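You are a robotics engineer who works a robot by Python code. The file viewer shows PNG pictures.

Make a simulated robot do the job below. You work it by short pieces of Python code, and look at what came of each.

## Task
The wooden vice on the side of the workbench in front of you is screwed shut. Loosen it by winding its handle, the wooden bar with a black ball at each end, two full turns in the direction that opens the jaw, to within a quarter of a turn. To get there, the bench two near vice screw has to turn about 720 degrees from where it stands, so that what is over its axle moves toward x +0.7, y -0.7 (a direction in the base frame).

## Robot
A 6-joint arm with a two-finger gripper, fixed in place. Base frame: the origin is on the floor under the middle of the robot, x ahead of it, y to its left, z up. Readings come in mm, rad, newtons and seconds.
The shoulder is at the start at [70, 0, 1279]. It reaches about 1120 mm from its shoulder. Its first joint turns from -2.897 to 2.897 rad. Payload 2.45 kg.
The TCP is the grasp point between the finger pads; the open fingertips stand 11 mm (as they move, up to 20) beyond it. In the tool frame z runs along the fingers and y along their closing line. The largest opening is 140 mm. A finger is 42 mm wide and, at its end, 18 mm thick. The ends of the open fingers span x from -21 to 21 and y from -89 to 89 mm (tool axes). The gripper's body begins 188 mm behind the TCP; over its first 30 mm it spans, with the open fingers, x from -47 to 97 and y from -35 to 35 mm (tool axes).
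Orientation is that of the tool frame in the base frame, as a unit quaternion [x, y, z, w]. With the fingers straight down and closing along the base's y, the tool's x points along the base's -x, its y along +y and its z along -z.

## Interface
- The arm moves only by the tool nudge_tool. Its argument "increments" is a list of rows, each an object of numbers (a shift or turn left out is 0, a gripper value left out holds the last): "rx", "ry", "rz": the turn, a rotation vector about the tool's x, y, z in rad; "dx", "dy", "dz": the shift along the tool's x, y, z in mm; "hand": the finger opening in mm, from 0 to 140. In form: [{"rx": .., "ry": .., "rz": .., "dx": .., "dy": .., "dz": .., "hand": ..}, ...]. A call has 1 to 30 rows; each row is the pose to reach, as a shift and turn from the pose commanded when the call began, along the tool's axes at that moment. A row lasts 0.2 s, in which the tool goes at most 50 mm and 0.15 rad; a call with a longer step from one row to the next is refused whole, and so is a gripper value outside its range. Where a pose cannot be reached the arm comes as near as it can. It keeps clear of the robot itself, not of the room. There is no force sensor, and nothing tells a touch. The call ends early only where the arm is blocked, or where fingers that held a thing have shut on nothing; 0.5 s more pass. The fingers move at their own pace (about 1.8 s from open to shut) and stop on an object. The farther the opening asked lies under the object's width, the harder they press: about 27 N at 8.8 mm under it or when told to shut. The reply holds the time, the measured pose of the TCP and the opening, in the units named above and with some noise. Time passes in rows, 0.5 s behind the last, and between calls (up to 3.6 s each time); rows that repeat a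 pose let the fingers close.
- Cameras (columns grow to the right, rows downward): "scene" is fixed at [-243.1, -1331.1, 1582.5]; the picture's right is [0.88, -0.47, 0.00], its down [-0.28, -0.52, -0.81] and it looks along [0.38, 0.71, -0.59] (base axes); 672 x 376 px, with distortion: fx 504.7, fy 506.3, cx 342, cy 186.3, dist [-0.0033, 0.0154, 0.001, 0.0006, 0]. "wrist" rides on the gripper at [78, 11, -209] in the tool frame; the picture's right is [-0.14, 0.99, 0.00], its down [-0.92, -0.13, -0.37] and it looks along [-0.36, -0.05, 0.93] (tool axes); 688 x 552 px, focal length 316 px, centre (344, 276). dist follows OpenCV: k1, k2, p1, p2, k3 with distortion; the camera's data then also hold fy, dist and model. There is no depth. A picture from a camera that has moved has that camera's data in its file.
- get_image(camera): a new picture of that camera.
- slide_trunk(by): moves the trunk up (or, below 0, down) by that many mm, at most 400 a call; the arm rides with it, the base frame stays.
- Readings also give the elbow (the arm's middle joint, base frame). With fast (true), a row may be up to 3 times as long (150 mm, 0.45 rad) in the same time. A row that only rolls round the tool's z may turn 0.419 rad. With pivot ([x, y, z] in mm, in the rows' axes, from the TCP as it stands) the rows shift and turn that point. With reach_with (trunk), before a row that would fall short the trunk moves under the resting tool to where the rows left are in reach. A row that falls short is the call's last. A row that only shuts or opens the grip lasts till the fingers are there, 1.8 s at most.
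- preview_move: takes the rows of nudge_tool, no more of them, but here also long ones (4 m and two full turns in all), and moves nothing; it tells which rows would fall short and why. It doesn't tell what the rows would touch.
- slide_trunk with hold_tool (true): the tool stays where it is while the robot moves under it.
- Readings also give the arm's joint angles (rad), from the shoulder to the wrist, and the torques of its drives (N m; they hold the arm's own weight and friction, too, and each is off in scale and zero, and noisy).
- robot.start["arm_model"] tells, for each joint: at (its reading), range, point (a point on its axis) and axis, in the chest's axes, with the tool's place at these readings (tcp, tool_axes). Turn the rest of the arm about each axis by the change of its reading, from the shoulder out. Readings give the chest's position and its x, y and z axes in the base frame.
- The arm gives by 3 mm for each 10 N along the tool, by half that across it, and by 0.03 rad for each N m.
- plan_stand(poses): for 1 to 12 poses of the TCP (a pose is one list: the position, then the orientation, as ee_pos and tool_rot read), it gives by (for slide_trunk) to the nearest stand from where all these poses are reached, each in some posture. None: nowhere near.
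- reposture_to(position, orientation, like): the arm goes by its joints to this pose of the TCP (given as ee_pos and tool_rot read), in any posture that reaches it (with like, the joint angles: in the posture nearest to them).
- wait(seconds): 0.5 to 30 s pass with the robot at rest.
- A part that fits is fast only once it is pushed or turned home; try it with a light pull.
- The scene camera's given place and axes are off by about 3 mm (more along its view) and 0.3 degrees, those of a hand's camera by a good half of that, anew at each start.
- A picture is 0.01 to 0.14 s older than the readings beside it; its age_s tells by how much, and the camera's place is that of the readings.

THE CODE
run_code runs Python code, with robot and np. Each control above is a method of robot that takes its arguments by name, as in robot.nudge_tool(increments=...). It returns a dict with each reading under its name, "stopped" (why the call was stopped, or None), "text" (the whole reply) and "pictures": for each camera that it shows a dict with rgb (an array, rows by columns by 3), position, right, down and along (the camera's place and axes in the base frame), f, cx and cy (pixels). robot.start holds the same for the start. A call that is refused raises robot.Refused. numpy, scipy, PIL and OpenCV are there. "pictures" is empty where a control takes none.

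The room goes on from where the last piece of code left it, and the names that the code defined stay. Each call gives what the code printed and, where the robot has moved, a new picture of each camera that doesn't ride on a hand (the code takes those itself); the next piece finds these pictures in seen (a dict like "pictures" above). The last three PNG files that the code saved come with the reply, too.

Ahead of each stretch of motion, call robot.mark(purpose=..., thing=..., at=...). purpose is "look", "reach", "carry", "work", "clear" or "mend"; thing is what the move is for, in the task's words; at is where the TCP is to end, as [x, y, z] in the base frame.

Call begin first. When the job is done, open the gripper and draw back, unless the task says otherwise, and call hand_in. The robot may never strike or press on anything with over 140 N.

Request:
begin()

```text
The code runs in /workdir/runs/start0.
t: 0.0
ee_pos: [323.1, -314.0, 1010.5]
tool_rot: [0.0, 1.0, 0.0, 0.0]
width: 139.9
joint angles: [0.892, 0.374, 0.0, 2.285, 0.0, 0.485, -0.892]
joint torques: [-0.52, -17.08, -0.94, -6.61, -0.14, 0.05, 0.08]
elbow: [188.5, -146.9, 1655.3]
trunk travel left (down, up): [-89.0, 141.0]
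chest position: [40.8, -0.8, 1279.4]
chest axes: [[1.0, -0.0002, 0.0], [0.0002, 1.0, 0.0], [0.0, 0.0, 1.0]]
at 0 s; pictures: scene
```

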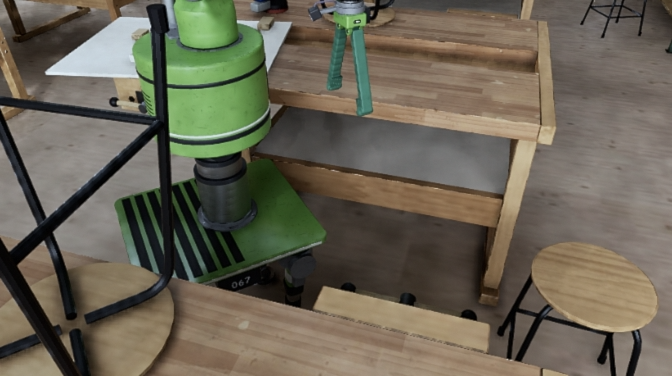

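```python
from PIL import Image
s=robot.start
print({k:v for k,v in s.items() if k not in('pictures',)})
for c in ['scene','wrist']:
    r=robot.get_image(camera=c)
    p=r['pictures'][c]
    print({k:v for k,v in p.items() if k!='rgb'})
    im=Image.fromarray(p['rgb']); im=im.resize((im.width*2,im.height*2),Image.LANCZOS); im.save(c+'.png')
    globals()['p0_'+c]=p
```

```text
{'stopped': None, 'text': 't: 0.0\nee_pos: [323.1, -314.0, 1010.5]\ntool_rot: [0.0, 1.0, 0.0, 0.0]\nwidth: 139.9\njoint angles: [0.892, 0.374, 0.0, 2.285, 0.0, 0.485, -0.892]\njoint torques: [-0.52, -17.08, -0.94, -6.61, -0.14, 0.05, 0.08]\nelbow: [188.5, -146.9, 1655.3]\ntrunk travel left (down, up): [-89.0, 141.0]\nchest position: [40.8, -0.8, 1279.4]\nchest axes: [[1.0, -0.0002, 0.0], [0.0002, 1.0, 0.0], [0.0, 0.0, 1.0]]', 't': 0.0, 'ee_pos': [323.1, -314.0, 1010.5], 'tool_rot': [0.0, 1.0, 0.0, 0.0], 'width': 139.9, 'joint angles': [0.892, 0.374, 0.0, 2.285, 0.0, 0.485, -0.892], 'joint torques': [-0.52, -17.08, -0.94, -6.61, -0.14, 0.05, 0.08], 'elbow': [188.5, -146.9, 1655.3], 'trunk travel left (down, up)': [-89.0, 141.0], 'chest position': [40.8, -0.8, 1279.4], 'chest axes': [[1.0, -0.0002, 0.0], [0.0002, 1.0, 0.0], [0.0, 0.0, 1.0]], 'arm_model': {'at': [0.89151, 0.37315, 0.0, 2.28376, 0.0, 0.48485, -0.89134], 'range': [[-2.86234, 2.86234], [-1.46608, 2.05949], [0.0, 0.0], [0.03491, 2.56563], [-2.86234, 2.86234], [-2.00713, 2.00713], [-3.00197, 3.00197]], 'point': [[30.0, 0.0, -175.0], [30.0, 0.0, 0.0], [58.6, -35.4, 116.2], [148.7, -147.0, 372.8], [207.0, -219.1, 282.7], [283.4, -313.8, 51.7], [283.4, -313.8, -18.3]], 'axis': [[0.0, 0.0, -1.0], [0.778, 0.6283, 0.0], [0.0, 0.0, 0.0], [0.778, 0.6283, 0.0], [0.2927, -0.3625, -0.8848], [0.778, 0.6283, 0.0], [-0.0001, 0.0001, -1.0]], 'slides':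 [False, False, False, False, False, False, False], 'tcp': [283.4, -313.7, -268.3], 'tool_axes': [[-1.0, 0.0001, 0.0001], [0.0001, 1.0, 0.0001], [-0.0001, 0.0001, -1.0]]}}
{'position': array([ -243.1, -1331.1,  1582.5]), 'right': array([ 0.8816, -0.4721,  0.    ]), 'down': array([-0.2783, -0.5197, -0.8077]), 'along': array([ 0.3813,  0.712 , -0.5896]), 'f': 504.7, 'cx': 342.0, 'cy': 186.3, 'fy': 506.3, 'dist': array([-0.0033,  0.0154,  0.001 ,  0.0006,  0.    ]), 'model': 'radial', 'age_s': 0.105}
{'position': array([ 244.8, -302.2, 1219.3]), 'right': array([0.137 , 0.9906, 0.0013]), 'down': array([ 0.9204, -0.1277,  0.3696]), 'along': array([ 0.3663, -0.0495, -0.9292]), 'f': 316.1, 'cx': 344.0, 'cy': 276.0, 'age_s': 0.098}
at 0 s; pictures: scene.png, wrist.png
```

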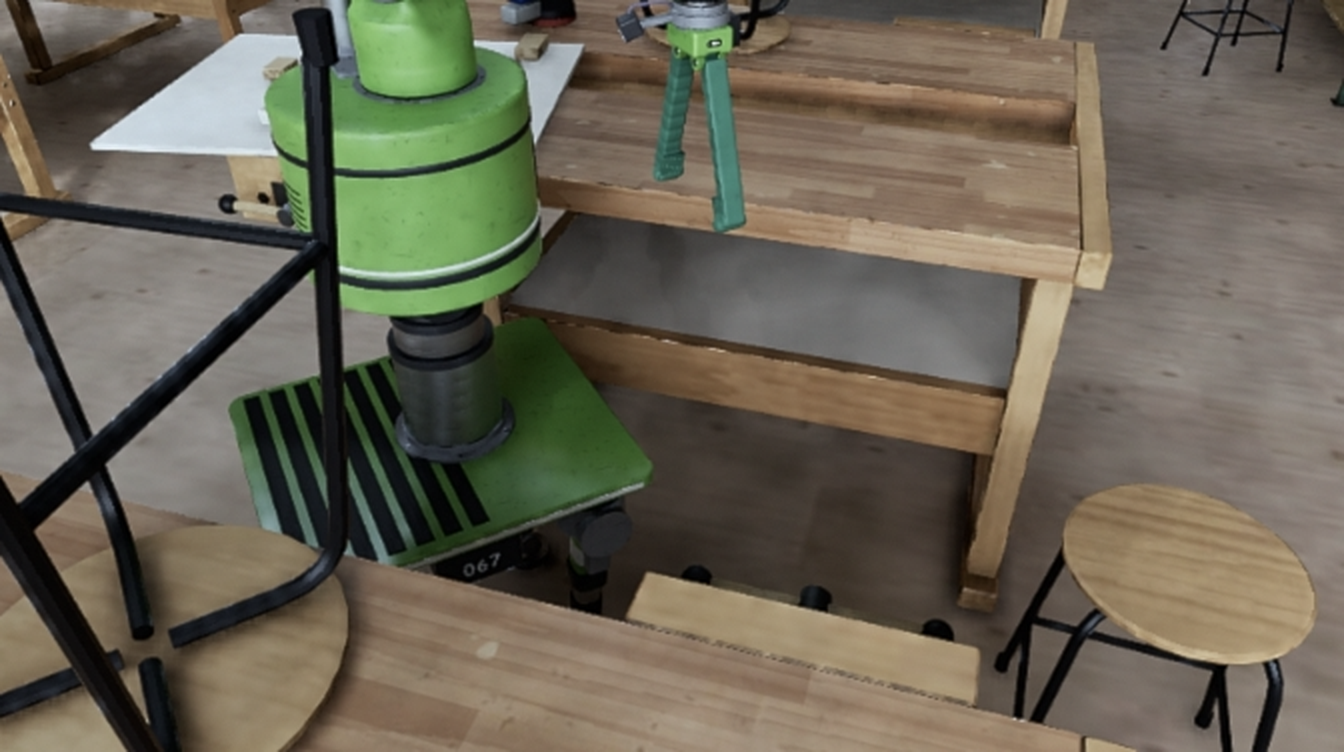

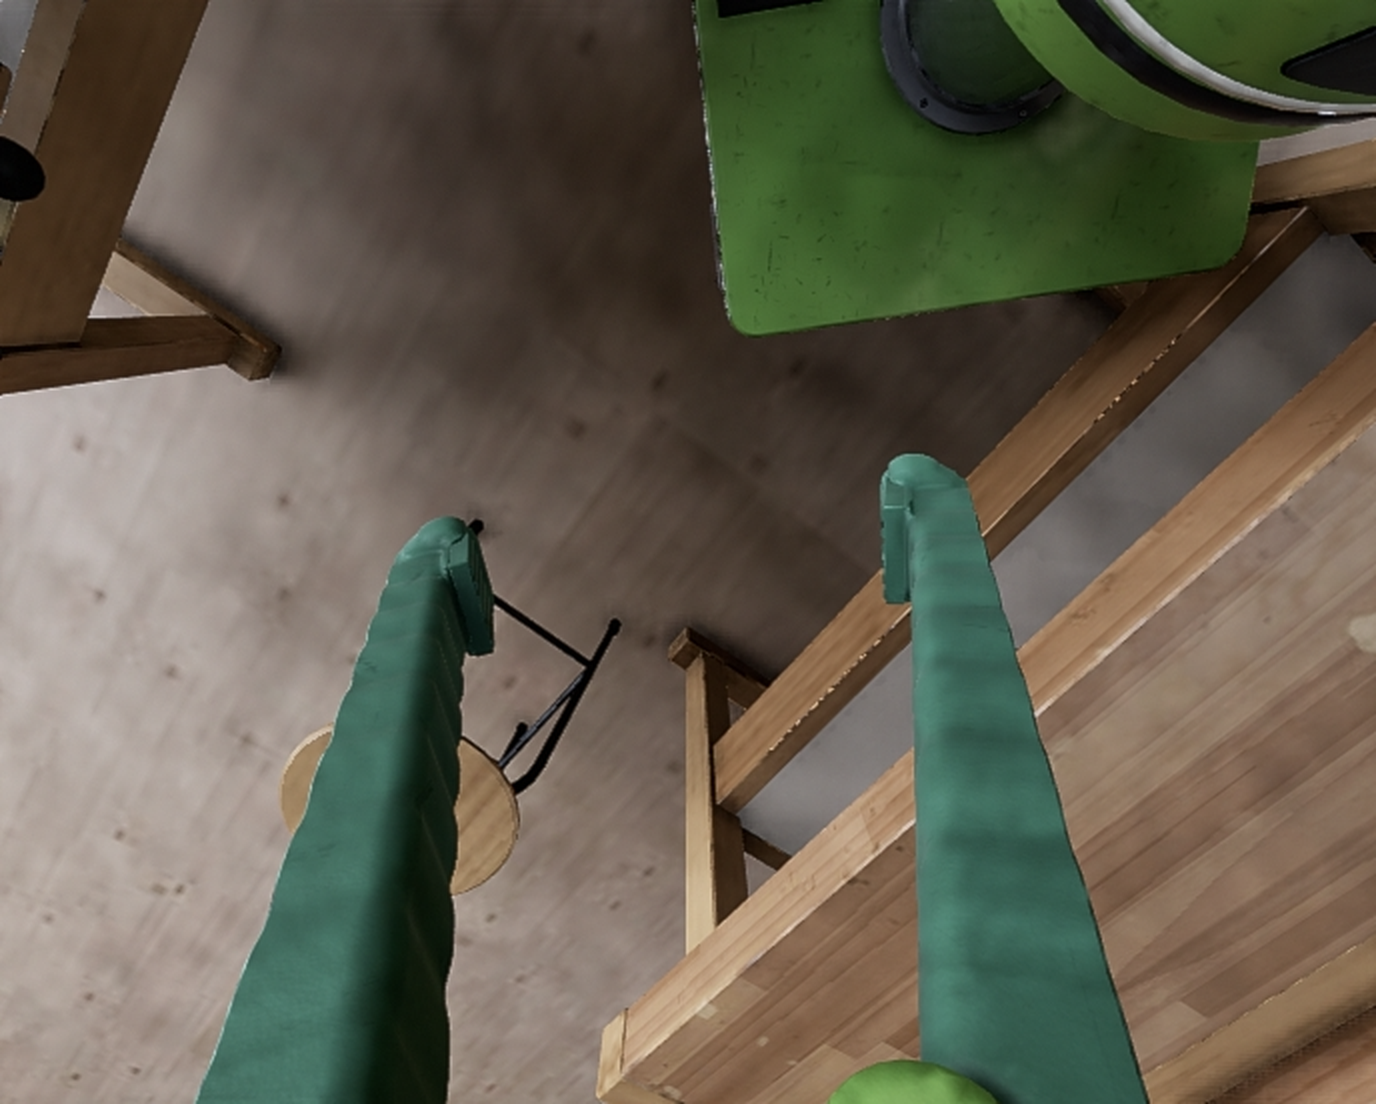

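```python
def avg(c,n=6):
    ps=[robot.get_image(camera=c)['pictures'][c] for _ in range(n)]
    p=dict(ps[-1]); p['rgb']=np.mean([q['rgb'].astype(float) for q in ps],0).round().astype(np.uint8); return p
def crop(p,box,k,name,gamma=1.0):
    a=(255*(p['rgb']/255.)**gamma).astype(np.uint8)
    im=Image.fromarray(a).crop(box); im=im.resize((im.width*k,im.height*k),Image.BICUBIC); im.save(name)
ps0=avg('scene',3); pw0=avg('wrist',3)
crop(ps0,(300,260,510,370),7,'a.png',0.6)
crop(ps0,(80,50,180,140),10,'b.png',0.7)
crop(pw0,(0,0,160,210),5,'c.png',0.6)
```

```text
at 0 s; pictures: a.png, b.png, c.png
```

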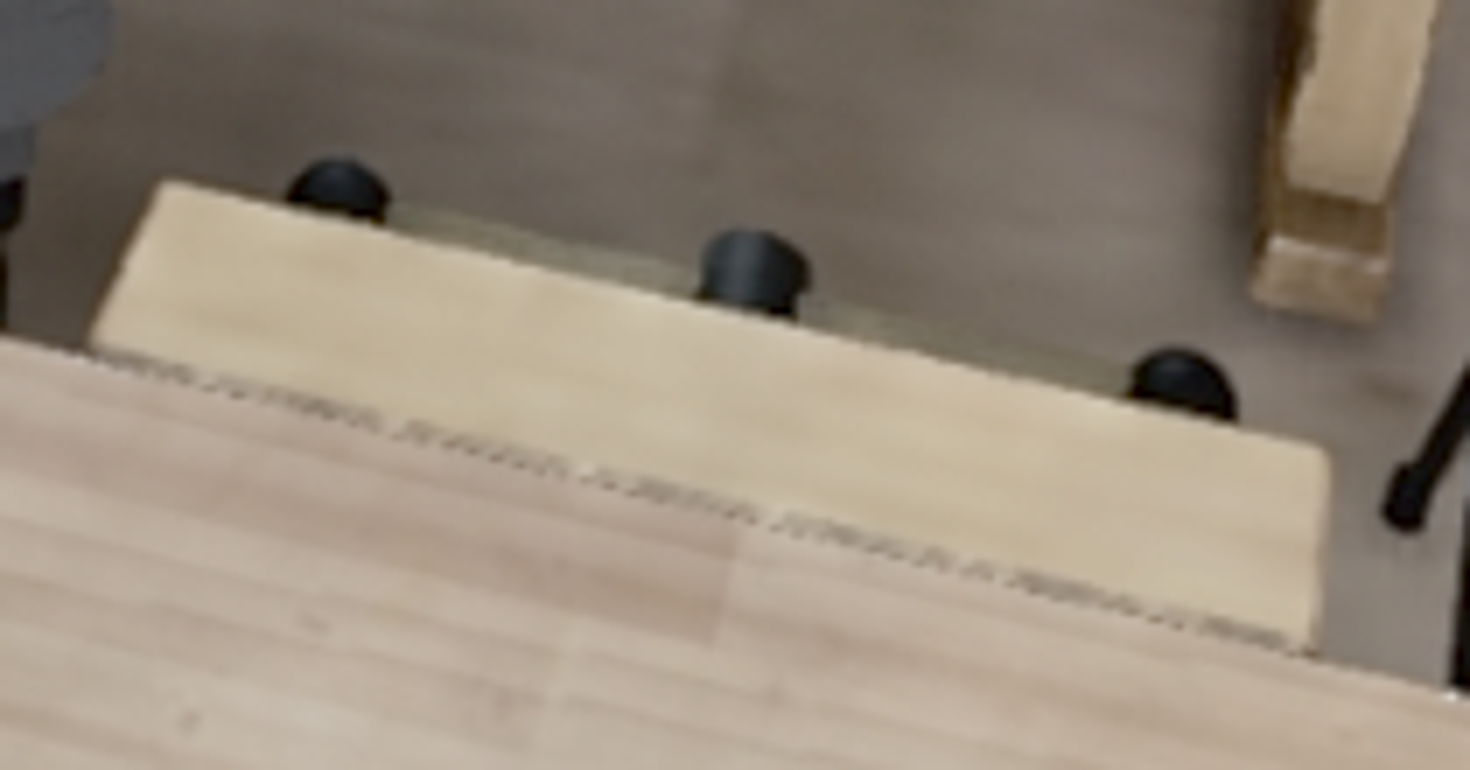

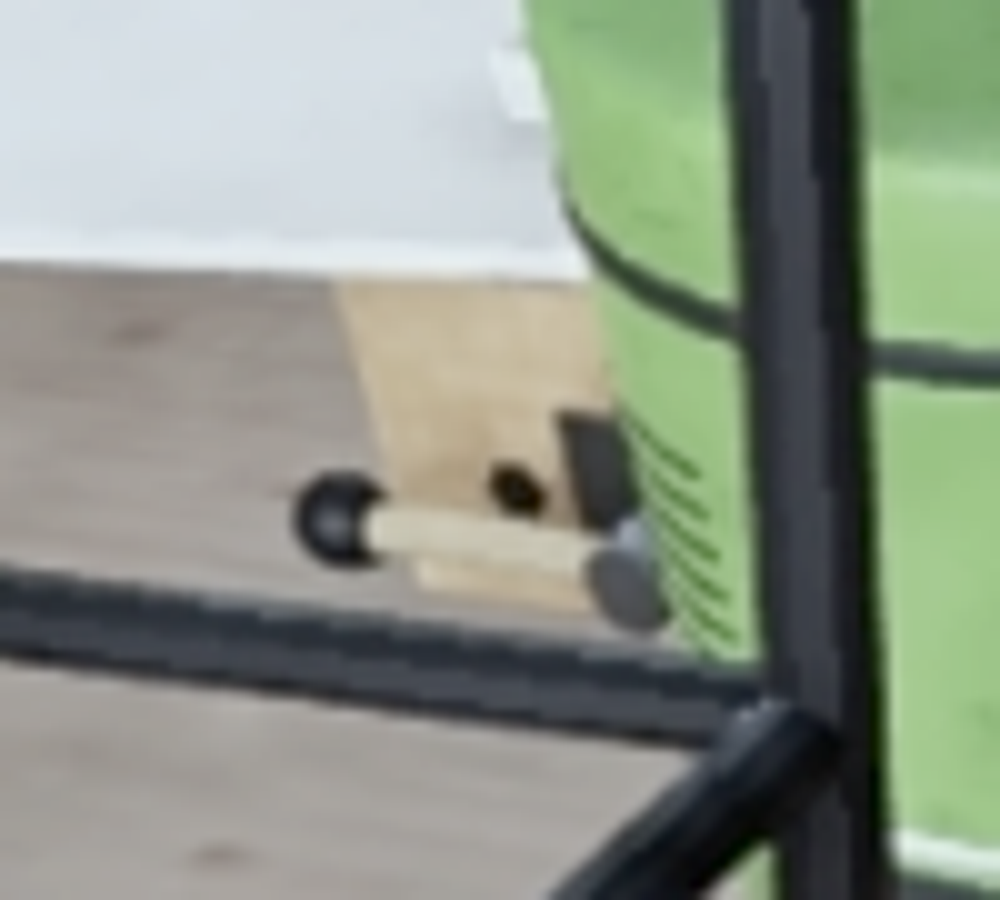

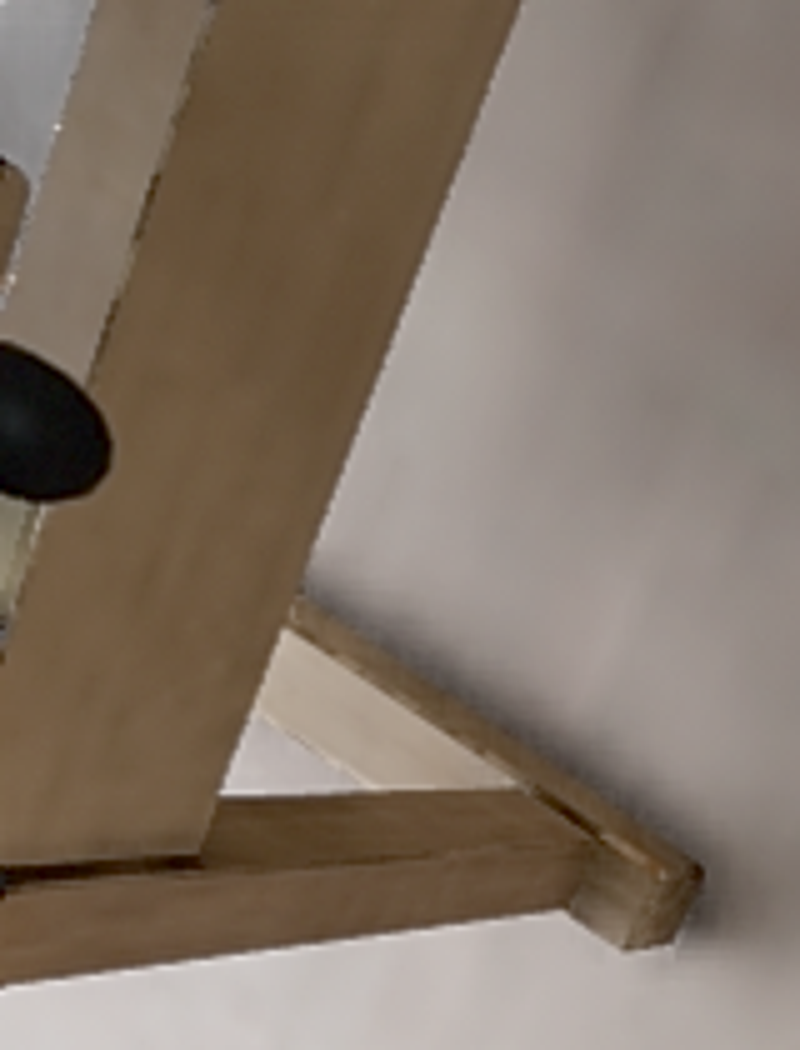

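```python
import cv2
from scipy.spatial.transform import Rotation as Rot, Slerp
from scipy.optimize import least_squares
np.set_printoptions(precision=3,suppress=True,linewidth=160)
def ray(p,u,v):
    if 'dist' in p:
        K=np.array([[p['f'],0,p['cx']],[0,p['fy'],p['cy']],[0,0,1]])
        x,y=cv2.undistortPoints(np.array([[[u,v]]],float),K,np.array(p['dist'],float))[0,0]
    else: x,y=(u-p['cx'])/p['f'],(v-p['cy'])/p['f']
    d=p['along']+x*p['right']+y*p['down']; return np.array(p['position'],float),d/np.linalg.norm(d)
def proj(p,X):
    d=np.array(X,float)-p['position']; x,y,z=d@p['right'],d@p['down'],d@p['along']
    x,y=x/z,y/z
    if 'dist' in p:
        k1,k2,p1,p2,k3=p['dist']; r2=x*x+y*y; f=1+k1*r2+k2*r2*r2
        x,y=x*f+2*p1*x*y+p2*(r2+2*x*x), y*f+p1*(r2+2*y*y)+2*p2*x*y
    return np.stack([p['cx']+p['f']*x,p['cy']+p.get('fy',p['f'])*y],-1)
def tri(*rays):
    A=sum(np.eye(3)-np.outer(d,d) for o,d in rays); b=sum((np.eye(3)-np.outer(d,d))@o for o,d in rays)
    X=np.linalg.solve(A,b); return X,[np.linalg.norm(np.cross(X-o,d)) for o,d in rays]
def atz(r,z): o,d=r; return o+d*(z-o[2])/d[2]
B1,e=tri(ray(ps0,348.3,289.5),ray(pw0,4,84)); print(B1,e)
B2=atz(ray(ps0,300+1182/7,260+400/7),B1[2]); print(B2,(B1+B2)/2,B2-B1,np.linalg.norm(B2-B1))
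for z in (800,850,900):
    c=[atz(ray(ps0,300+u/7,260+v/7),z) for u,v in[(165,180),(1330,453),(1315,650),(88,350)]]
    print(z,np.array(c),np.degrees(np.arctan2(*(c[1]-c[0])[[1,0]])))
a,b=atz(ray(ps0,0,237),850),atz(ray(ps0,573,376),850);print(a,b,np.degrees(np.arctan2(*(b-a)[[1,0]])))
# far bench corner
print(tri(ray(ps0,541,126),ray(pw0,312,531)))
M=robot.start['arm_model']
def fk(q,chest,full=False):
    R=np.eye(3);t=np.zeros(3);pts=[]
    for i in range(7):
        p=np.array(M['point'][i]);a=np.array(M['axis'][i]);pts.append(R@p+t+chest)
        if np.linalg.norm(a)<.5: continue
        Ri=Rot.from_rotvec(a/np.linalg.norm(a)*(q[i]-M['at'][i])).as_matrix()
        t=t+R@(p-Ri@p);R=R@Ri
    P=R@np.array(M['tcp'])+t+chest;T=R@np.array(M['tool_axes']).T
    return (P,T,pts) if full else (P,T)
idx=[0,1,3,4,5,6]
def ik(P,T,chest,q0):
    def f(x):
        q=np.zeros(7);q[idx]=x;p,t=fk(q,chest)
        return np.r_[p-P,300*Rot.from_matrix(t@T.T).as_rotvec()]
    lo=np.array(M['range'])[idx,0].copy();hi=np.array(M['range'])[idx,1].copy();lo[-1]=-20;hi[-1]=20
    r=least_squares(f,np.clip(np.array(q0)[idx],lo+1e-4,hi-1e-4),bounds=(lo,hi));q=np.zeros(7);q[idx]=r.x
    return q,np.linalg.norm(r.fun)
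ch0=np.array(s['chest position']);q0=np.array(s['joint angles'])
print(fk(q0,ch0))
```

```text
[ 114.635 -694.352  781.854] [np.float64(1.535562242137814), np.float64(1.535562242137909)]
[ 289.439 -870.332  781.854] [ 202.037 -782.342  781.854] [ 174.804 -175.98     0.   ] 248.04334327050015
800 [[  64.905 -675.034  800.   ]
 [ 301.251 -913.995  800.   ]
 [ 255.126 -960.365  800.   ]
 [  17.374 -721.843  800.   ]] -45.31518621399276
850 [[  45.225 -716.955  850.   ]
 [ 266.468 -940.647  850.   ]
 [ 223.291 -984.054  850.   ]
 [   0.73  -760.773  850.   ]] -45.31518621399276
900 [[   25.544  -758.876   900.   ]
 [  231.686  -967.299   900.   ]
 [  191.455 -1007.743   900.   ]
 [  -15.913  -799.703   900.   ]] -45.31518621399276
[-509.119 -259.782  850.   ] [  315.594 -1082.668   850.   ] -44.936457526728184
(array([ 895.592, -452.366,  844.735]), [np.float64(0.5092648428752399), np.float64(0.5092648428753451)])
(array([ 323.373, -313.79 , 1010.493]), array([[-1.   , -0.   , -0.002],
       [-0.   ,  1.   ,  0.002],
       [ 0.002,  0.002, -1.   ]]))
at 0 s; pictures: none, as the robot has not moved
```

```python
H=np.array([202.,-782,782]); n=np.array([1,1,0])/2**.5; e=np.array([1,-1,0])/2**.5; up=np.array([0,0,1.])
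def Tax(roll):
    z=-n;x=e;y=np.cross(z,x)
    return np.stack([x,y,z],1)@Rot.from_rotvec([0,0,roll]).as_matrix()
print(Tax(0))
for dz in (0,-40,-60,-89):
    ch=ch0+[0,0,dz]
    for back in (0,100,200):
        q,er=ik(H+back*n,Tax(0),ch,[1,1,0,1,1,1,0]); print(dz,back,q,round(er,1),fk(q,ch,True)[2][3])
for roll in (0,np.pi):
    print(robot.plan_stand(poses=[list(H+b*n)+list(Rot.from_matrix(Tax(roll)).as_quat()) for b in(-5,30,100)])['text'])
```

```text
[[ 0.707  0.    -0.707]
 [-0.707  0.    -0.707]
 [ 0.     1.     0.   ]]
0 0 [ 1.002  2.059  0.     0.322  1.408 -1.382  0.824] 16.7 [ 258.509 -294.466 1048.74 ]
0 100 [ 0.847  2.059  0.     0.346  1.522 -1.506  0.835] 9.5 [ 301.501 -262.05  1048.74 ]
0 200 [ 0.691  2.059  0.     0.343  1.638 -1.609  0.834] 10.3 [ 339.289 -223.034 1048.74 ]
-40 0 [ 0.999  2.036  0.     0.293  1.423 -1.417  0.77 ] 0.0 [ 262.428 -298.286 1017.005]
-40 100 [ 0.847  1.924  0.     0.548  1.523 -1.533  0.902] 0.0 [ 320.223 -282.879 1058.021]
-40 200 [ 0.692  1.932  0.     0.528  1.643 -1.629  0.891] 0.0 [ 359.547 -240.148 1054.965]
-60 0 [ 0.999  1.893  0.     0.547  1.407 -1.434  0.881] 0.0 [ 277.611 -321.853 1049.597]
-60 100 [ 0.847  1.837  0.     0.685  1.521 -1.535  0.952] 0.0 [ 329.688 -293.582 1071.298]
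-60 200 [ 0.692  1.843  0.     0.671  1.646 -1.626  0.945] 0.0 [ 371.055 -249.687 1069.131]
-89 0 [ 0.999  1.776  0.     0.727  1.399 -1.444  0.943] 0.0 [ 286.947 -336.346 1066.432]
-89 100 [ 0.847  1.737  0.     0.829  1.519 -1.537  0.996] 0.0 [ 338.21  -303.218 1082.169]
-89 200 [ 0.692  1.741  0.     0.818  1.649 -1.622  0.99 ] 0.0 [ 381.248 -258.135 1080.494]
by: None
by: None
at 0 s; pictures: scene
```

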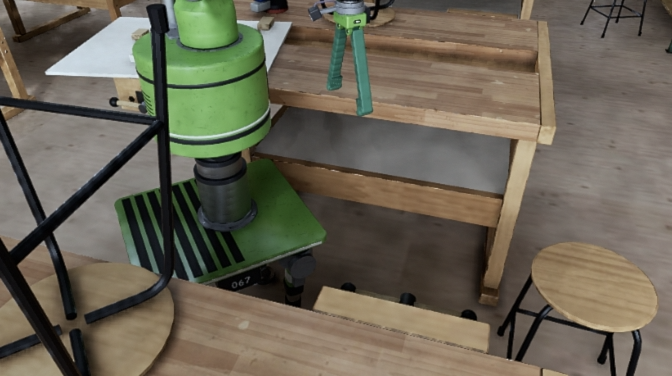

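```python
Pc=np.array(s['ee_pos'],float); Tc=Rot.from_quat(s['tool_rot']).as_matrix()
def row(P,T,hand=None,P0=None,T0=None):
    P0=Pc if P0 is None else P0; T0=Tc if T0 is None else T0
    d=T0.T@(P-P0); r=Rot.from_matrix(T0.T@T).as_rotvec()
    o=dict(dx=float(d[0]),dy=float(d[1]),dz=float(d[2]),rx=float(r[0]),ry=float(r[1]),rz=float(r[2]))
    if hand is not None:o['hand']=float(hand)
    return o
def pose(P,T): return [float(x) for x in list(P)+list(Rot.from_matrix(T).as_quat())]
for roll in (0,np.pi/2,np.pi,-np.pi/2):
    print('roll',roll, ik(H,Tax(roll),ch0+[0,0,-80],[1,1.7,0,.7,-1.7,1.4,0]))
    for b in (-5,30,100,200):
        print(b,robot.plan_stand(poses=[pose(H+b*n,Tax(roll))])['text'])
    print(robot.preview_move(increments=[row(H+100*n,Tax(roll)),row(H,Tax(roll))])['text'])
```

```text
roll 0 (array([ 0.999,  1.809,  0.   ,  0.68 , -1.741,  1.442, -2.213]), np.float64(2.4081443032098564e-13))
-5 by: None
30 by: None
100 by: None
200 by: None
would fall short: row 1, 2 (row 1: joint 2 at its end (1 is at the shoulder); short by 35.0 mm and 0.192 rad; the last pose is in reach with the trunk moved by -50.0 mm; with reach_with the robot looks for a place from which the rows are in reach)
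roll 1.5707963267948966 (array([ 0.999,  1.808,  0.   ,  0.68 , -1.741,  1.442, -0.642]), np.float64(5.227902358311519e-13))
-5 by: None
30 by: None
100 by: None
200 by: None
would fall short: row 1, 2 (row 1: joint 2 at its end (1 is at the shoulder); short by 11.0 mm and 0.035 rad; the last pose is in reach with the trunk moved by -50.0 mm; with reach_with the robot looks for a place from which the rows are in reach)
roll 3.141592653589793 (array([ 0.999,  1.808,  0.   ,  0.681, -1.741,  1.442,  0.929]), np.float64(1.2986839120282089e-12))
-5 by: None
30 by: None
100 by: None
200 by: None
would fall short: row 1, 2 (row 1: joint 2 at its end (1 is at the shoulder); short by 8.0 mm and 0.035 rad; the last pose is in reach with the trunk moved by -50.0 mm; with reach_with the robot looks for a place from which the rows are in reach)
roll -1.5707963267948966 (array([ 0.999,  1.808,  0.   ,  0.681, -1.741,  1.442,  2.5  ]), np.float64(3.8646975296477695e-13))
-5 by: None
30 by: None
100 by: None
200 by: None
would fall short: row 1, 2 (row 1: joint 2 at its end (1 is at the shoulder); short by 6.0 mm and 0.035 rad; the last pose is in reach with the trunk moved by -50.0 mm; with reach_with the robot looks for a place from which the rows are in reach)
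at 0 s; pictures: scene
```

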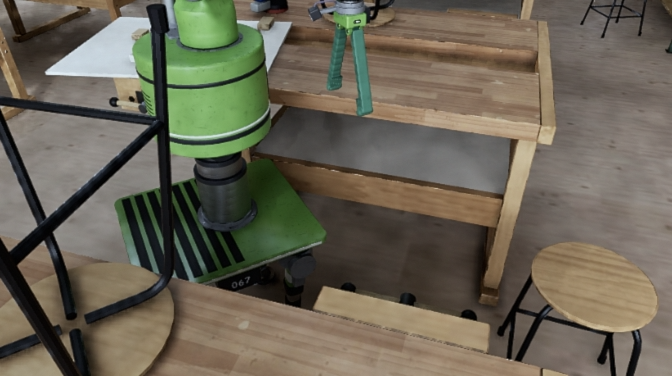

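```python
def Ttilt(yaw,pitch):
    z=-n*np.cos(yaw)*np.cos(pitch)+e*np.sin(yaw)*np.cos(pitch)-up*np.sin(pitch)
    x=up-z*(up@z);x/=np.linalg.norm(x);return np.stack([x,np.cross(z,x),z],1)
def circ(th,R=75,out=0): th=np.radians(th); return H+R*(np.cos(th)*up+np.sin(th)*e)+out*n
ch=ch0+[0,0,-80]
for yw,pt in((12,9),(13,10),(10,12)):
    Tw=Ttilt(np.radians(yw),np.radians(pt));q=[1,1.7,0,.7,-1.7,1.4,-.6];print(yw,pt)
    for th in range(0,360,30):
        q,er=ik(circ(th,75,-8),Tw,ch,q);print(th,q,round(er,1))
Tw=Ttilt(np.radians(13),np.radians(10))
Ppre=circ(48)-130*Tw[:,2];P1=Pc+[0,0,-80]
sl=Slerp([0,1],Rot.from_matrix([Tc,Tw]));q=q0
print(Ppre,np.linalg.norm(Ppre-P1),Rot.from_matrix(Tc.T@Tw).magnitude())
for u in np.linspace(0,1,11):
    q,er=ik(P1+(Ppre-P1)*u,sl(u).as_matrix(),ch,q);print(round(u,1),q,round(er,1),fk(q,ch,True)[2][5])
```

```text
12 9
0 [ 1.053  1.364  0.     1.381 -1.957  1.246 -0.371] 0.0
30 [ 1.037  1.438  0.     1.203 -1.908  1.215 -0.476] 0.0
60 [ 1.027  1.554  0.     0.997 -1.866  1.192 -0.569] 0.0
90 [ 1.023  1.682  0.     0.809 -1.839  1.178 -0.632] 0.0
120 [ 1.027  1.775  0.     0.717 -1.843  1.176 -0.631] 0.0
150 [ 1.037  1.79   0.     0.786 -1.885  1.194 -0.542] 0.0
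180 [ 1.053  1.743  0.     0.965 -1.946  1.232 -0.407] 0.0
210 [ 1.07   1.663  0.     1.172 -2.001  1.276 -0.281] 0.0
240 [ 1.084  1.567  0.     1.356 -2.038  1.311 -0.197] 0.0
270 [ 1.09   1.469  0.     1.486 -2.051  1.324 -0.168] 0.0
300 [ 1.084  1.387  0.     1.536 -2.038  1.311 -0.196] 0.0
330 [ 1.07   1.347  0.     1.499 -2.004  1.281 -0.271] 0.0
13 10
0 [ 1.058  1.346  0.     1.409 -1.977  1.225 -0.359] 0.0
30 [ 1.042  1.418  0.     1.236 -1.926  1.194 -0.462] 0.0
60 [ 1.032  1.531  0.     1.038 -1.883  1.171 -0.551] 0.0
90 [ 1.028  1.653  0.     0.862 -1.858  1.157 -0.608] 0.0
120 [ 1.032  1.742  0.     0.779 -1.863  1.157 -0.601] 0.0
150 [ 1.042  1.761  0.     0.842 -1.906  1.177 -0.515] 0.0
180 [ 1.058  1.719  0.     1.009 -1.968  1.215 -0.385] 0.0
210 [ 1.076  1.644  0.     1.207 -2.024  1.26  -0.264] 0.0
240 [ 1.091  1.55   0.     1.387 -2.062  1.296 -0.183] 0.0
270 [ 1.097  1.453  0.     1.513 -2.075  1.308 -0.156] 0.0
300 [ 1.091  1.371  0.     1.563 -2.061  1.294 -0.186] 0.0
330 [ 1.076  1.33   0.     1.526 -2.026  1.262 -0.26 ] 0.0
10 12
0 [ 1.049  1.341  0.     1.367 -1.886  1.199 -0.421] 0.0
30 [ 1.034  1.419  0.     1.186 -1.832  1.177 -0.53 ] 0.0
60 [ 1.024  1.537  0.     0.978 -1.786  1.161 -0.626] 0.0
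90 [ 1.02   1.665  0.     0.79  -1.758  1.151 -0.69 ] 0.0
120 [ 1.024  1.755  0.     0.704 -1.762  1.15  -0.685] 0.0
150 [ 1.034  1.765  0.     0.783 -1.809  1.163 -0.588] 0.0
180 [ 1.049  1.715  0.     0.968 -1.877  1.192 -0.446] 0.0
210 [ 1.066  1.633  0.     1.176 -1.939  1.227 -0.316] 0.0
240 [ 1.08   1.536  0.     1.359 -1.98   1.256 -0.23 ] 0.0
270 [ 1.085  1.438  0.     1.485 -1.993  1.266 -0.203] 0.0
300 [ 1.08   1.358  0.     1.532 -1.978  1.254 -0.236] 0.0
330 [ 1.066  1.321  0.     1.489 -1.939  1.228 -0.316] 0.0
[ 309.254 -712.84   854.759] 406.20391163562226 1.673181634791482
0.0 [ 0.893  0.373  0.     2.287  0.     0.482 -0.893] 0.0 [ 323.068 -314.068 1250.5  ]
0.1 [ 0.848  0.452  0.     2.184 -0.276  0.548 -0.692] 0.0 [ 361.109 -329.892 1239.584]
0.2 [ 0.811  0.538  0.     2.087 -0.5    0.628 -0.556] 0.0 [ 396.173 -343.    1222.061]
0.3 [ 0.781  0.629  0.     1.995 -0.687  0.713 -0.465] 0.0 [ 427.244 -354.14  1198.208]
0.4 [ 0.76   0.724  0.     1.909 -0.854  0.799 -0.404] 0.0 [ 453.413 -364.116 1168.479]
0.5 [ 0.747  0.823  0.     1.826 -1.008  0.886 -0.365] 0.0 [ 473.912 -373.762 1133.493]
0.6 [ 0.743  0.925  0.     1.745 -1.156  0.973 -0.343] 0.0 [ 488.129 -383.923 1094.017]
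0.7 [ 0.749  1.029  0.     1.664 -1.302  1.059 -0.335] 0.0 [ 495.628 -395.43  1050.94 ]
0.8 [ 0.765  1.136  0.     1.579 -1.448  1.144 -0.341] 0.0 [ 496.16  -409.075 1005.255]
0.9 [ 0.793  1.246  0.     1.487 -1.598  1.227 -0.362] 0.0 [ 489.674 -425.591  958.026]
1.0 [ 0.832  1.358  0.     1.383 -1.755  1.304 -0.4  ] 0.0 [ 476.31  -445.631  910.36 ]
at 0 s; pictures: none, as the robot has not moved
```

```python
Tw=Ttilt(np.radians(12),np.radians(9))
Ppre=circ(48)-120*Tw[:,2]
robot.mark(purpose='reach',thing='vice handle',at=[float(x) for x in Ppre])
r=robot.slide_trunk(by=-80);print(r['text'])
Pc=np.array(r['ee_pos'],float);Tc=Rot.from_quat(r['tool_rot']).as_matrix()
sl=Slerp([0,1],Rot.from_matrix([Tc,Tw]))
def ease(N,a=.25):
    t=(np.arange(N)+.5)/N;v=np.minimum(1,np.minimum(t,1-t)/a);return np.minimum(1,np.cumsum(v)/v.sum())
rows=[row(Pc+(Ppre-Pc)*u,sl(u).as_matrix(),0) for u in ease(17)]
pv=robot.preview_move(increments=rows)['text'];print(pv)
if 'would fall short' not in pv:
    r=robot.nudge_tool(increments=rows);print(r['text'],r['stopped']);Pc,Tc=Ppre.copy(),Tw.copy()
    print(Ppre,Rot.from_matrix(Tw).as_quat())
    pw1=avg('wrist',3);ps1=avg('scene',3);crop(pw1,(0,0,688,552),2,'wrist.png',.75)
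```

```text
t: 1.5
ee_pos: [323.7, -314.9, 930.4]
tool_rot: [0.0, 1.0, 0.0, 0.0]
width: 139.9
joint angles: [0.892, 0.372, 0.0, 2.285, 0.0, 0.485, -0.892]
joint torques: [-0.47, -17.06, -0.91, -6.84, -0.07, -0.05, -0.01]
elbow: [186.8, -145.6, 1574.6]
trunk travel left (down, up): [-9.0, 221.0]
chest position: [41.1, 0.1, 1199.4]
chest axes: [[1.0, 0.0, -0.0001], [0.0, 1.0, 0.0002], [0.0001, -0.0002, 1.0]]
every row is in reach
t: 5.2
ee_pos: [305.4, -720.6, 850.0]
tool_rot: [-0.361, 0.67, -0.308, -0.57]
width: 0.0
joint angles: [0.841, 1.393, 0.0, 1.318, -1.74, 1.318, -0.429]
joint torques: [-0.39, -31.61, -0.71, -6.64, -0.79, 1.45, 0.06]
elbow: [347.2, -312.3, 1231.8]
joints allow a turn about the tool's z of: [3.316, -2.443]
trunk travel left (down, up): [-9.0, 221.0]
chest position: [41.0, 0.2, 1199.4]
chest axes: [[1.0, 0.0, -0.0001], [0.0, 1.0, 0.0001], [0.0001, -0.0001, 1.0]] None
[ 305.963 -722.01   850.957] [-0.363  0.668 -0.31  -0.571]
at 5 s; pictures: scene, wrist.png
```

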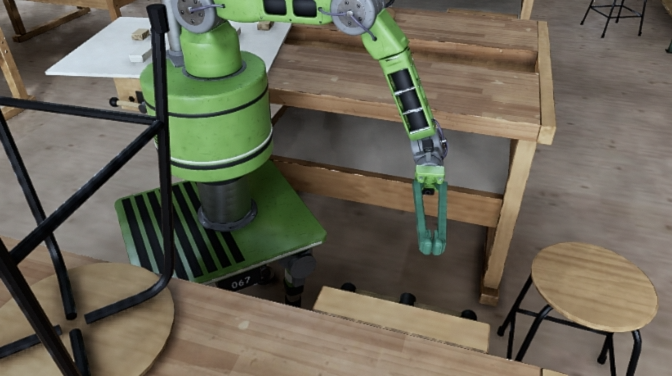

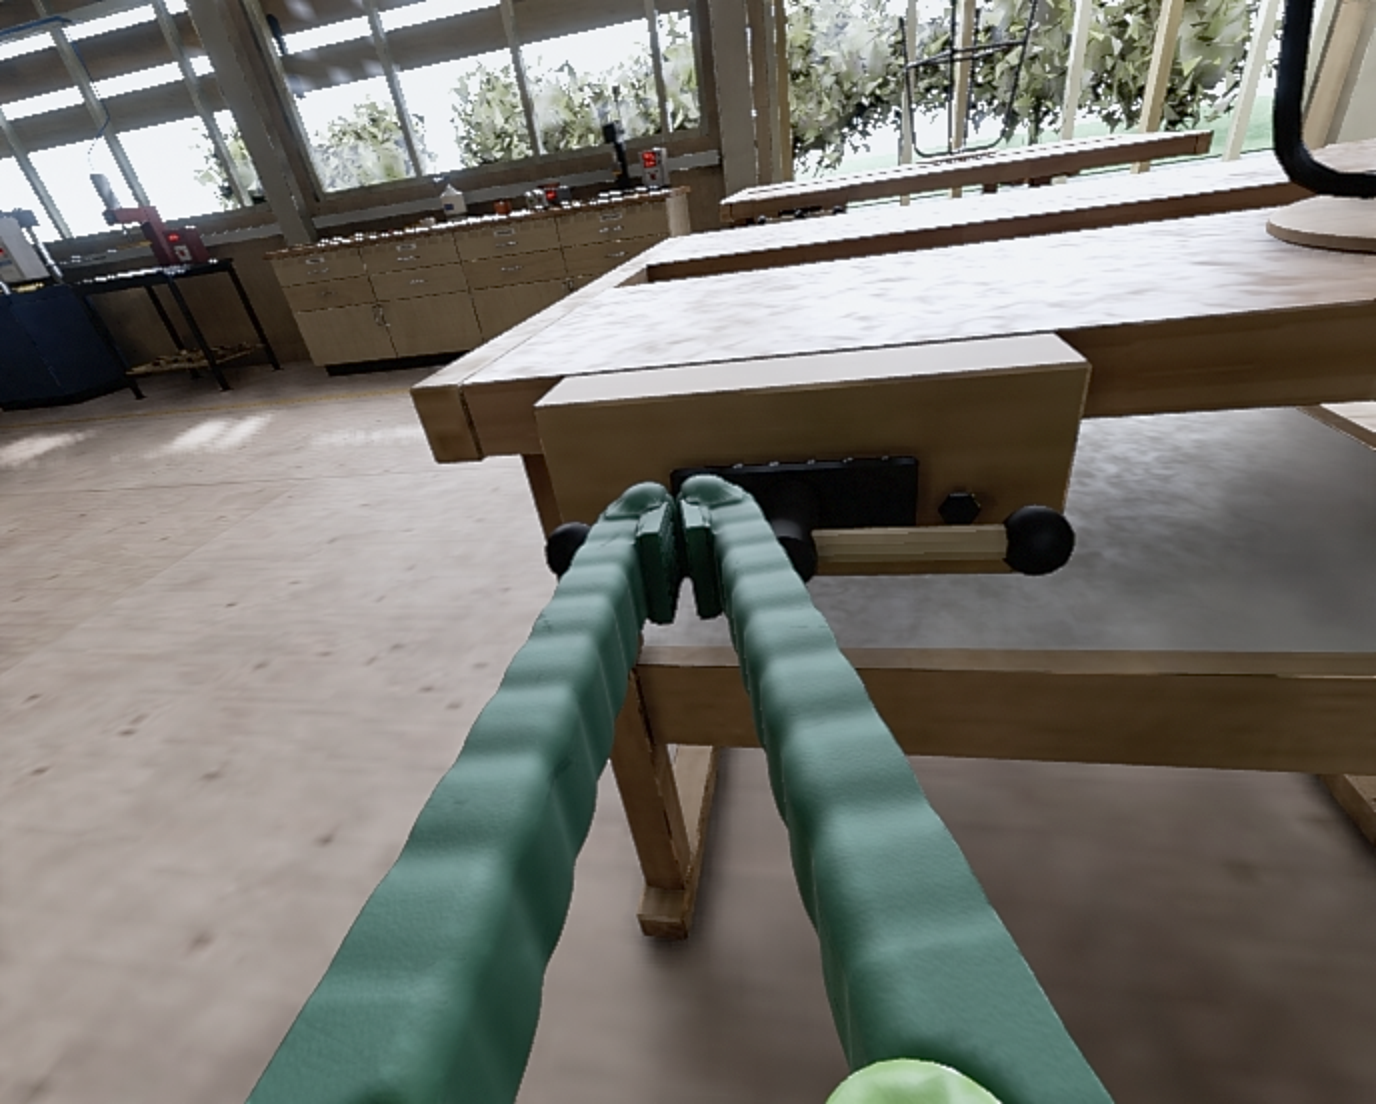

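```python
crop(pw1,(255,155,555,315),5,'a.png',.6)
crop(ps1,(395,160,470,265),9,'b.png',.8)
b1=tri(ray(ps0,347.8,289.0),ray(pw1,519.3,270));print(b1)
b2=tri(ray(ps0,468.4,316.7),ray(pw1,287.5,275.5));print(b2)
print((b1[0]+b2[0])/2,np.linalg.norm(b1[0]-b2[0]))
for a,b in(((165,180),(1091,365)),((1330,453),(534,406)),((88,350),(1056,333)),((1315,650),(564,377))):
    X,er=tri(ray(ps0,300+a[0]/7-.5,260+a[1]/7-.5),ray(pw1,b[0]/2-.5,b[1]/2-.5));print(X,er,(X-H)@n,(X-H)@e)
print(proj(ps1,r['ee_pos']),proj(pw1,r['ee_pos']))
print('ball dia',35/316*((b1[0]-pw1['position'])@pw1['along']))
```

```text
(array([ 115.52 , -692.094,  778.52 ]), [np.float64(2.598923903272777), np.float64(2.598923903272893)])
(array([ 293.684, -868.068,  779.022]), [np.float64(2.3563659618106145), np.float64(2.3563659618106514)])
[ 204.602 -780.081  778.771] 250.41880986317184
[  46.99  -715.278  846.737] [np.float64(2.391130999087878), np.float64(2.3911309990878187)] -62.42956987055692 -156.78828730146304
[ 271.199 -938.711  847.746] [np.float64(2.901347459054957), np.float64(2.9013474590551076)] -61.880766164191954 159.74255867848726
[   1.794 -760.011  848.136] [np.float64(2.0276720467672686), np.float64(2.0276720467671305)] -126.01861568392118 -157.11562657555137
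[ 228.54  -982.913  847.964] [np.float64(3.8115713053587736), np.float64(3.811571305358969)] -123.30004726625003 160.8332605155311
[433.694 243.63 ] [343.132 270.922]
ball dia 35.36420755676605
at 5 s; pictures: a.png, b.png
```

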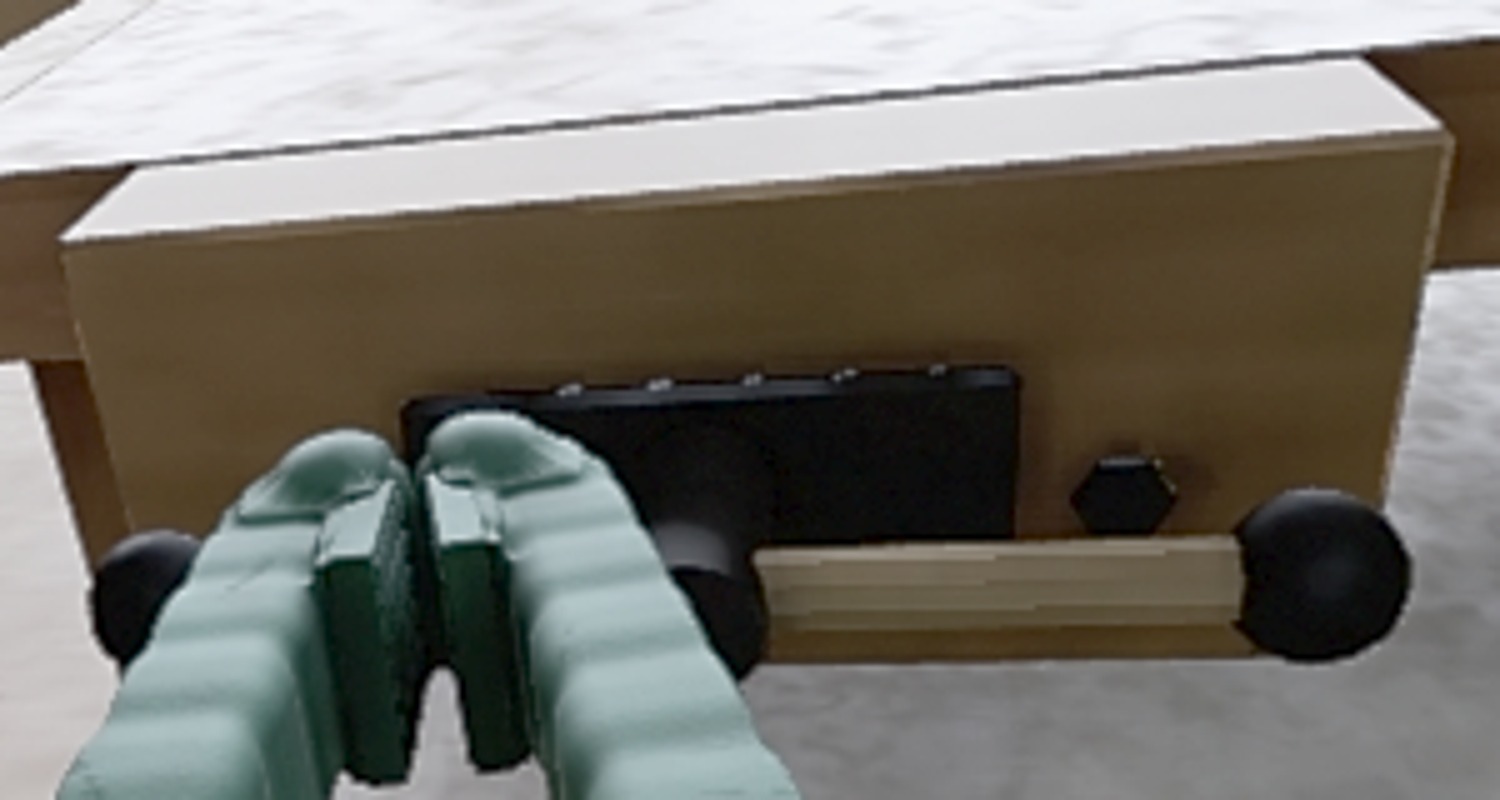

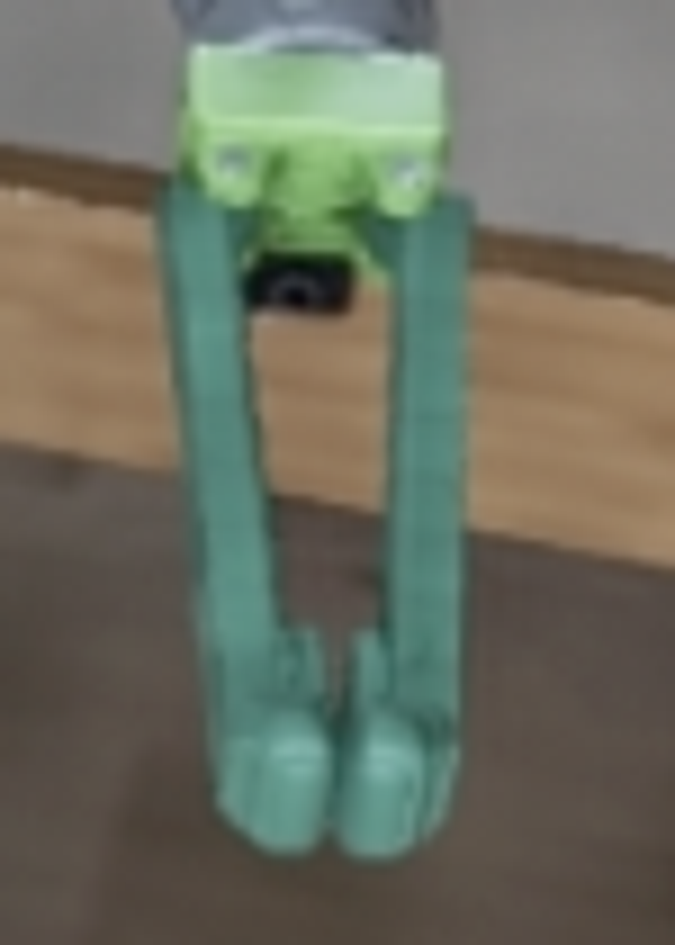

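```python
H=np.array([204.,-781,780])
Pin=circ(48,75,-10)
path=[Pc+(Pin-Pc)*u for u in (.1,.32,.58,.8,.94)]+[circ(t,75,-10) for t in (50,55,60,64,68,72,75,77)]
robot.mark(purpose='work',thing='vice handle',at=[float(x) for x in path[-1]])
rows=[row(P,Tw) for P in path]
pv=robot.preview_move(increments=rows)['text'];print(pv)
if 'would fall short' not in pv:
    r=robot.nudge_tool(increments=rows);print(r['text'],r['stopped']);Pc=path[-1].copy();print(Pc)
    pw2=avg('wrist',2);ps2=avg('scene',2);crop(pw2,(150,100,688,450),2,'a.png',.65);crop(ps2,(300,240,510,370),6,'b.png',.7)
```

```text
every row is in reach
t: 8.1
ee_pos: [247.3, -839.7, 797.2]
tool_rot: [-0.363, 0.669, -0.309, -0.57]
width: 0.0
joint angles: [1.023, 1.632, 0.0, 0.878, -1.847, 1.182, -0.613]
joint torques: [-1.37, -32.37, -1.01, -7.96, -0.91, 0.78, 0.08]
elbow: [284.4, -350.3, 1136.2]
joints allow a turn about the tool's z of: [3.491, -2.269]
trunk travel left (down, up): [-9.0, 221.0]
chest position: [40.9, 0.3, 1199.4]
chest axes: [[1.0, 0.0, 0.0], [0.0, 1.0, 0.0], [0.0, 0.0, 1.0]] None
[ 248.603 -839.745  796.871]
at 8 s; pictures: scene, a.png, b.png
```

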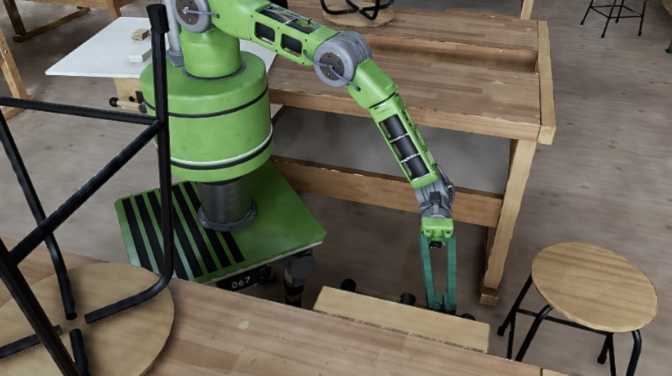

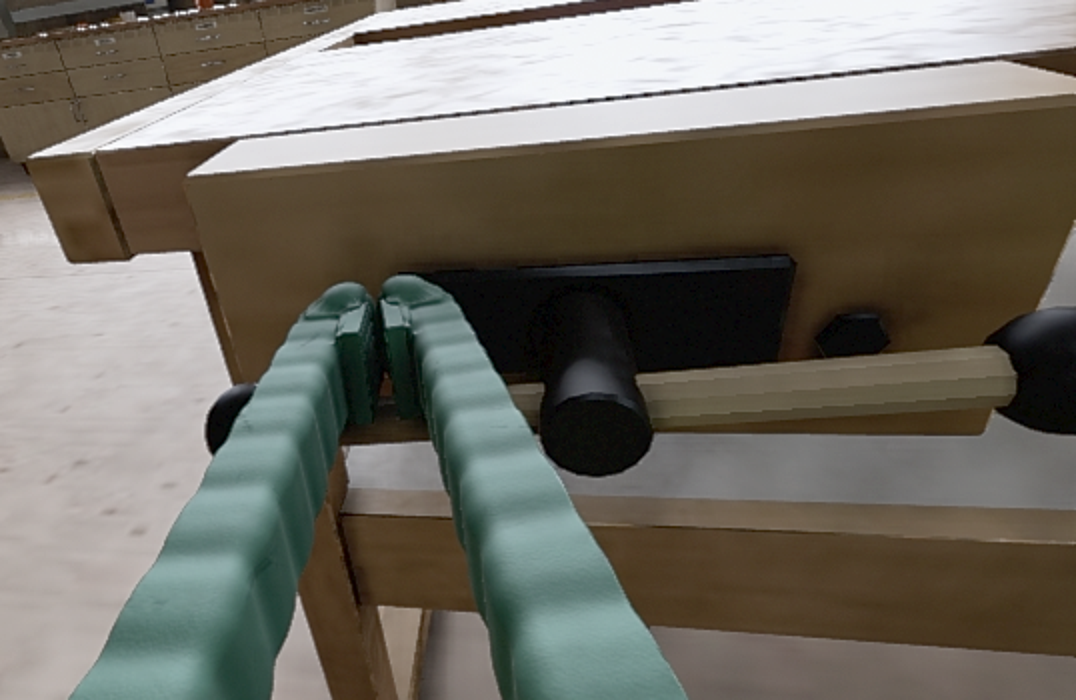

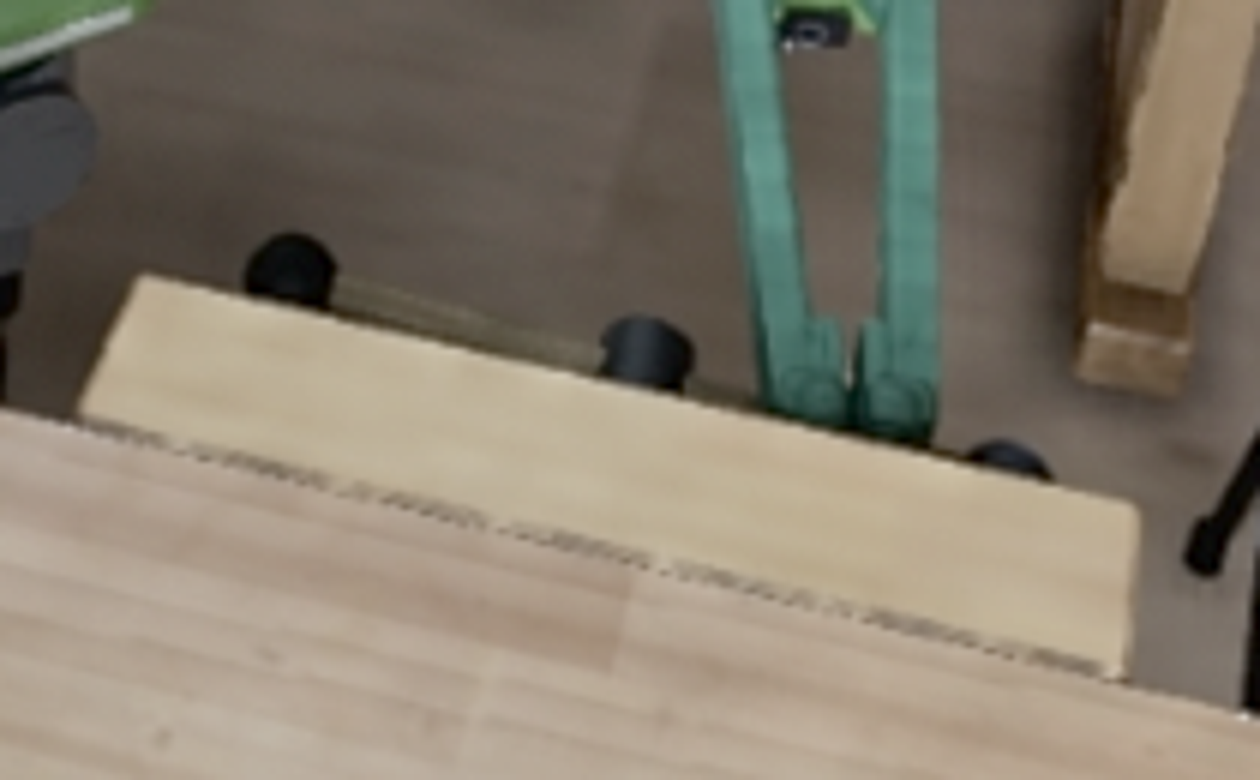

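```python
def onplane(r_,d=0):
    o,v=r_;X=o+v*((H+d*n-o)@n)/(v@n);return np.array([(X-H)@e,(X-H)@up])
def loc(X): return np.array([(X-H)@e,(X-H)@up,(X-H)@n])
for d in (15,20,25): print('hub face',d,onplane(ray(pw2,447.5,316.5),d))
print('ball2',onplane(ray(pw2,273,311)),'ball1',onplane(ray(pw2,679,284.5)))
print('scene ball1',onplane(ray(ps2,300+291/6-.5,240+276/6-.5)),onplane(ray(ps0,347.8,289)))
for a,b in(((1018,374),(795,262)),((1120,495),(853,338)),((62,242),(187,178)),((1360,57),(1000,61))):
    X,er=tri(ray(pw1,255+a[0]/5-.5,155+a[1]/5-.5),ray(pw2,150+b[0]/2-.5,100+b[1]/2-.5));print(loc(X),er)
print(onplane(ray(pw1,519.3,270)),onplane(ray(pw1,287.5,275.5)))
```

```text
hub face 15 [ 3.45  -3.165]
hub face 20 [3.987 0.834]
hub face 25 [4.525 4.834]
ball2 [129.199 -11.307] ball1 [-119.632    8.748]
scene ball1 [-127.33    10.807] [-127.693    0.067]
[-69.418  21.002 -54.288] [np.float64(0.7434843354616084), np.float64(0.7434843354617924)]
[-93.543 -10.567 -52.831] [np.float64(0.4406761864809043), np.float64(0.4406761864808665)]
[169.053  63.367 -78.522] [np.float64(0.1976752674279866), np.float64(0.19767526742796668)]
[-154.587   67.472 -127.119] [np.float64(0.40638467973330117), np.float64(0.40638467973361747)]
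[-123.001   -2.351] [128.377  -1.786]
at 8 s; pictures: none, as the robot has not moved
```

```python
H=H+2.5*e-1*up
us=ease(27,.08)
path=[circ(77+358*u,75,-12+3*u) for u in us]
robot.mark(purpose='work',thing='vice handle',at=[float(x) for x in path[-1]])
rows=[row(P,Tw) for P in path]
pv=robot.preview_move(increments=rows)['text'];print(pv)
if 'would fall short' not in pv:
    r=robot.nudge_tool(increments=rows);print(r['text'],r['stopped']);Pc=path[-1].copy();print(Pc)
    pw3=avg('wrist',2);ps3=avg('scene',2);crop(pw3,(150,100,688,450),2,'a.png',.65);crop(ps3,(300,240,510,370),6,'b.png',.7)
```

```text
every row is in reach
t: 13.8
ee_pos: [250.1, -838.6, 797.6]
tool_rot: [-0.364, 0.669, -0.31, -0.57]
width: 0.0
joint angles: [1.019, 1.637, 0.0, 0.864, -1.838, 1.182, -0.623]
joint torques: [-0.08, -32.28, -0.73, -8.0, -0.77, 0.76, 0.1]
elbow: [286.5, -351.6, 1131.2]
joints allow a turn about the tool's z of: [3.491, -2.269]
trunk travel left (down, up): [-9.0, 221.0]
chest position: [40.9, 0.4, 1199.4]
chest axes: [[1.0, 0.0, 0.0], [0.0, 1.0, -0.0001], [0.0, 0.0001, 1.0]] None
[ 250.63  -840.358  798.411]
at 14 s; pictures: scene, a.png, b.png
```

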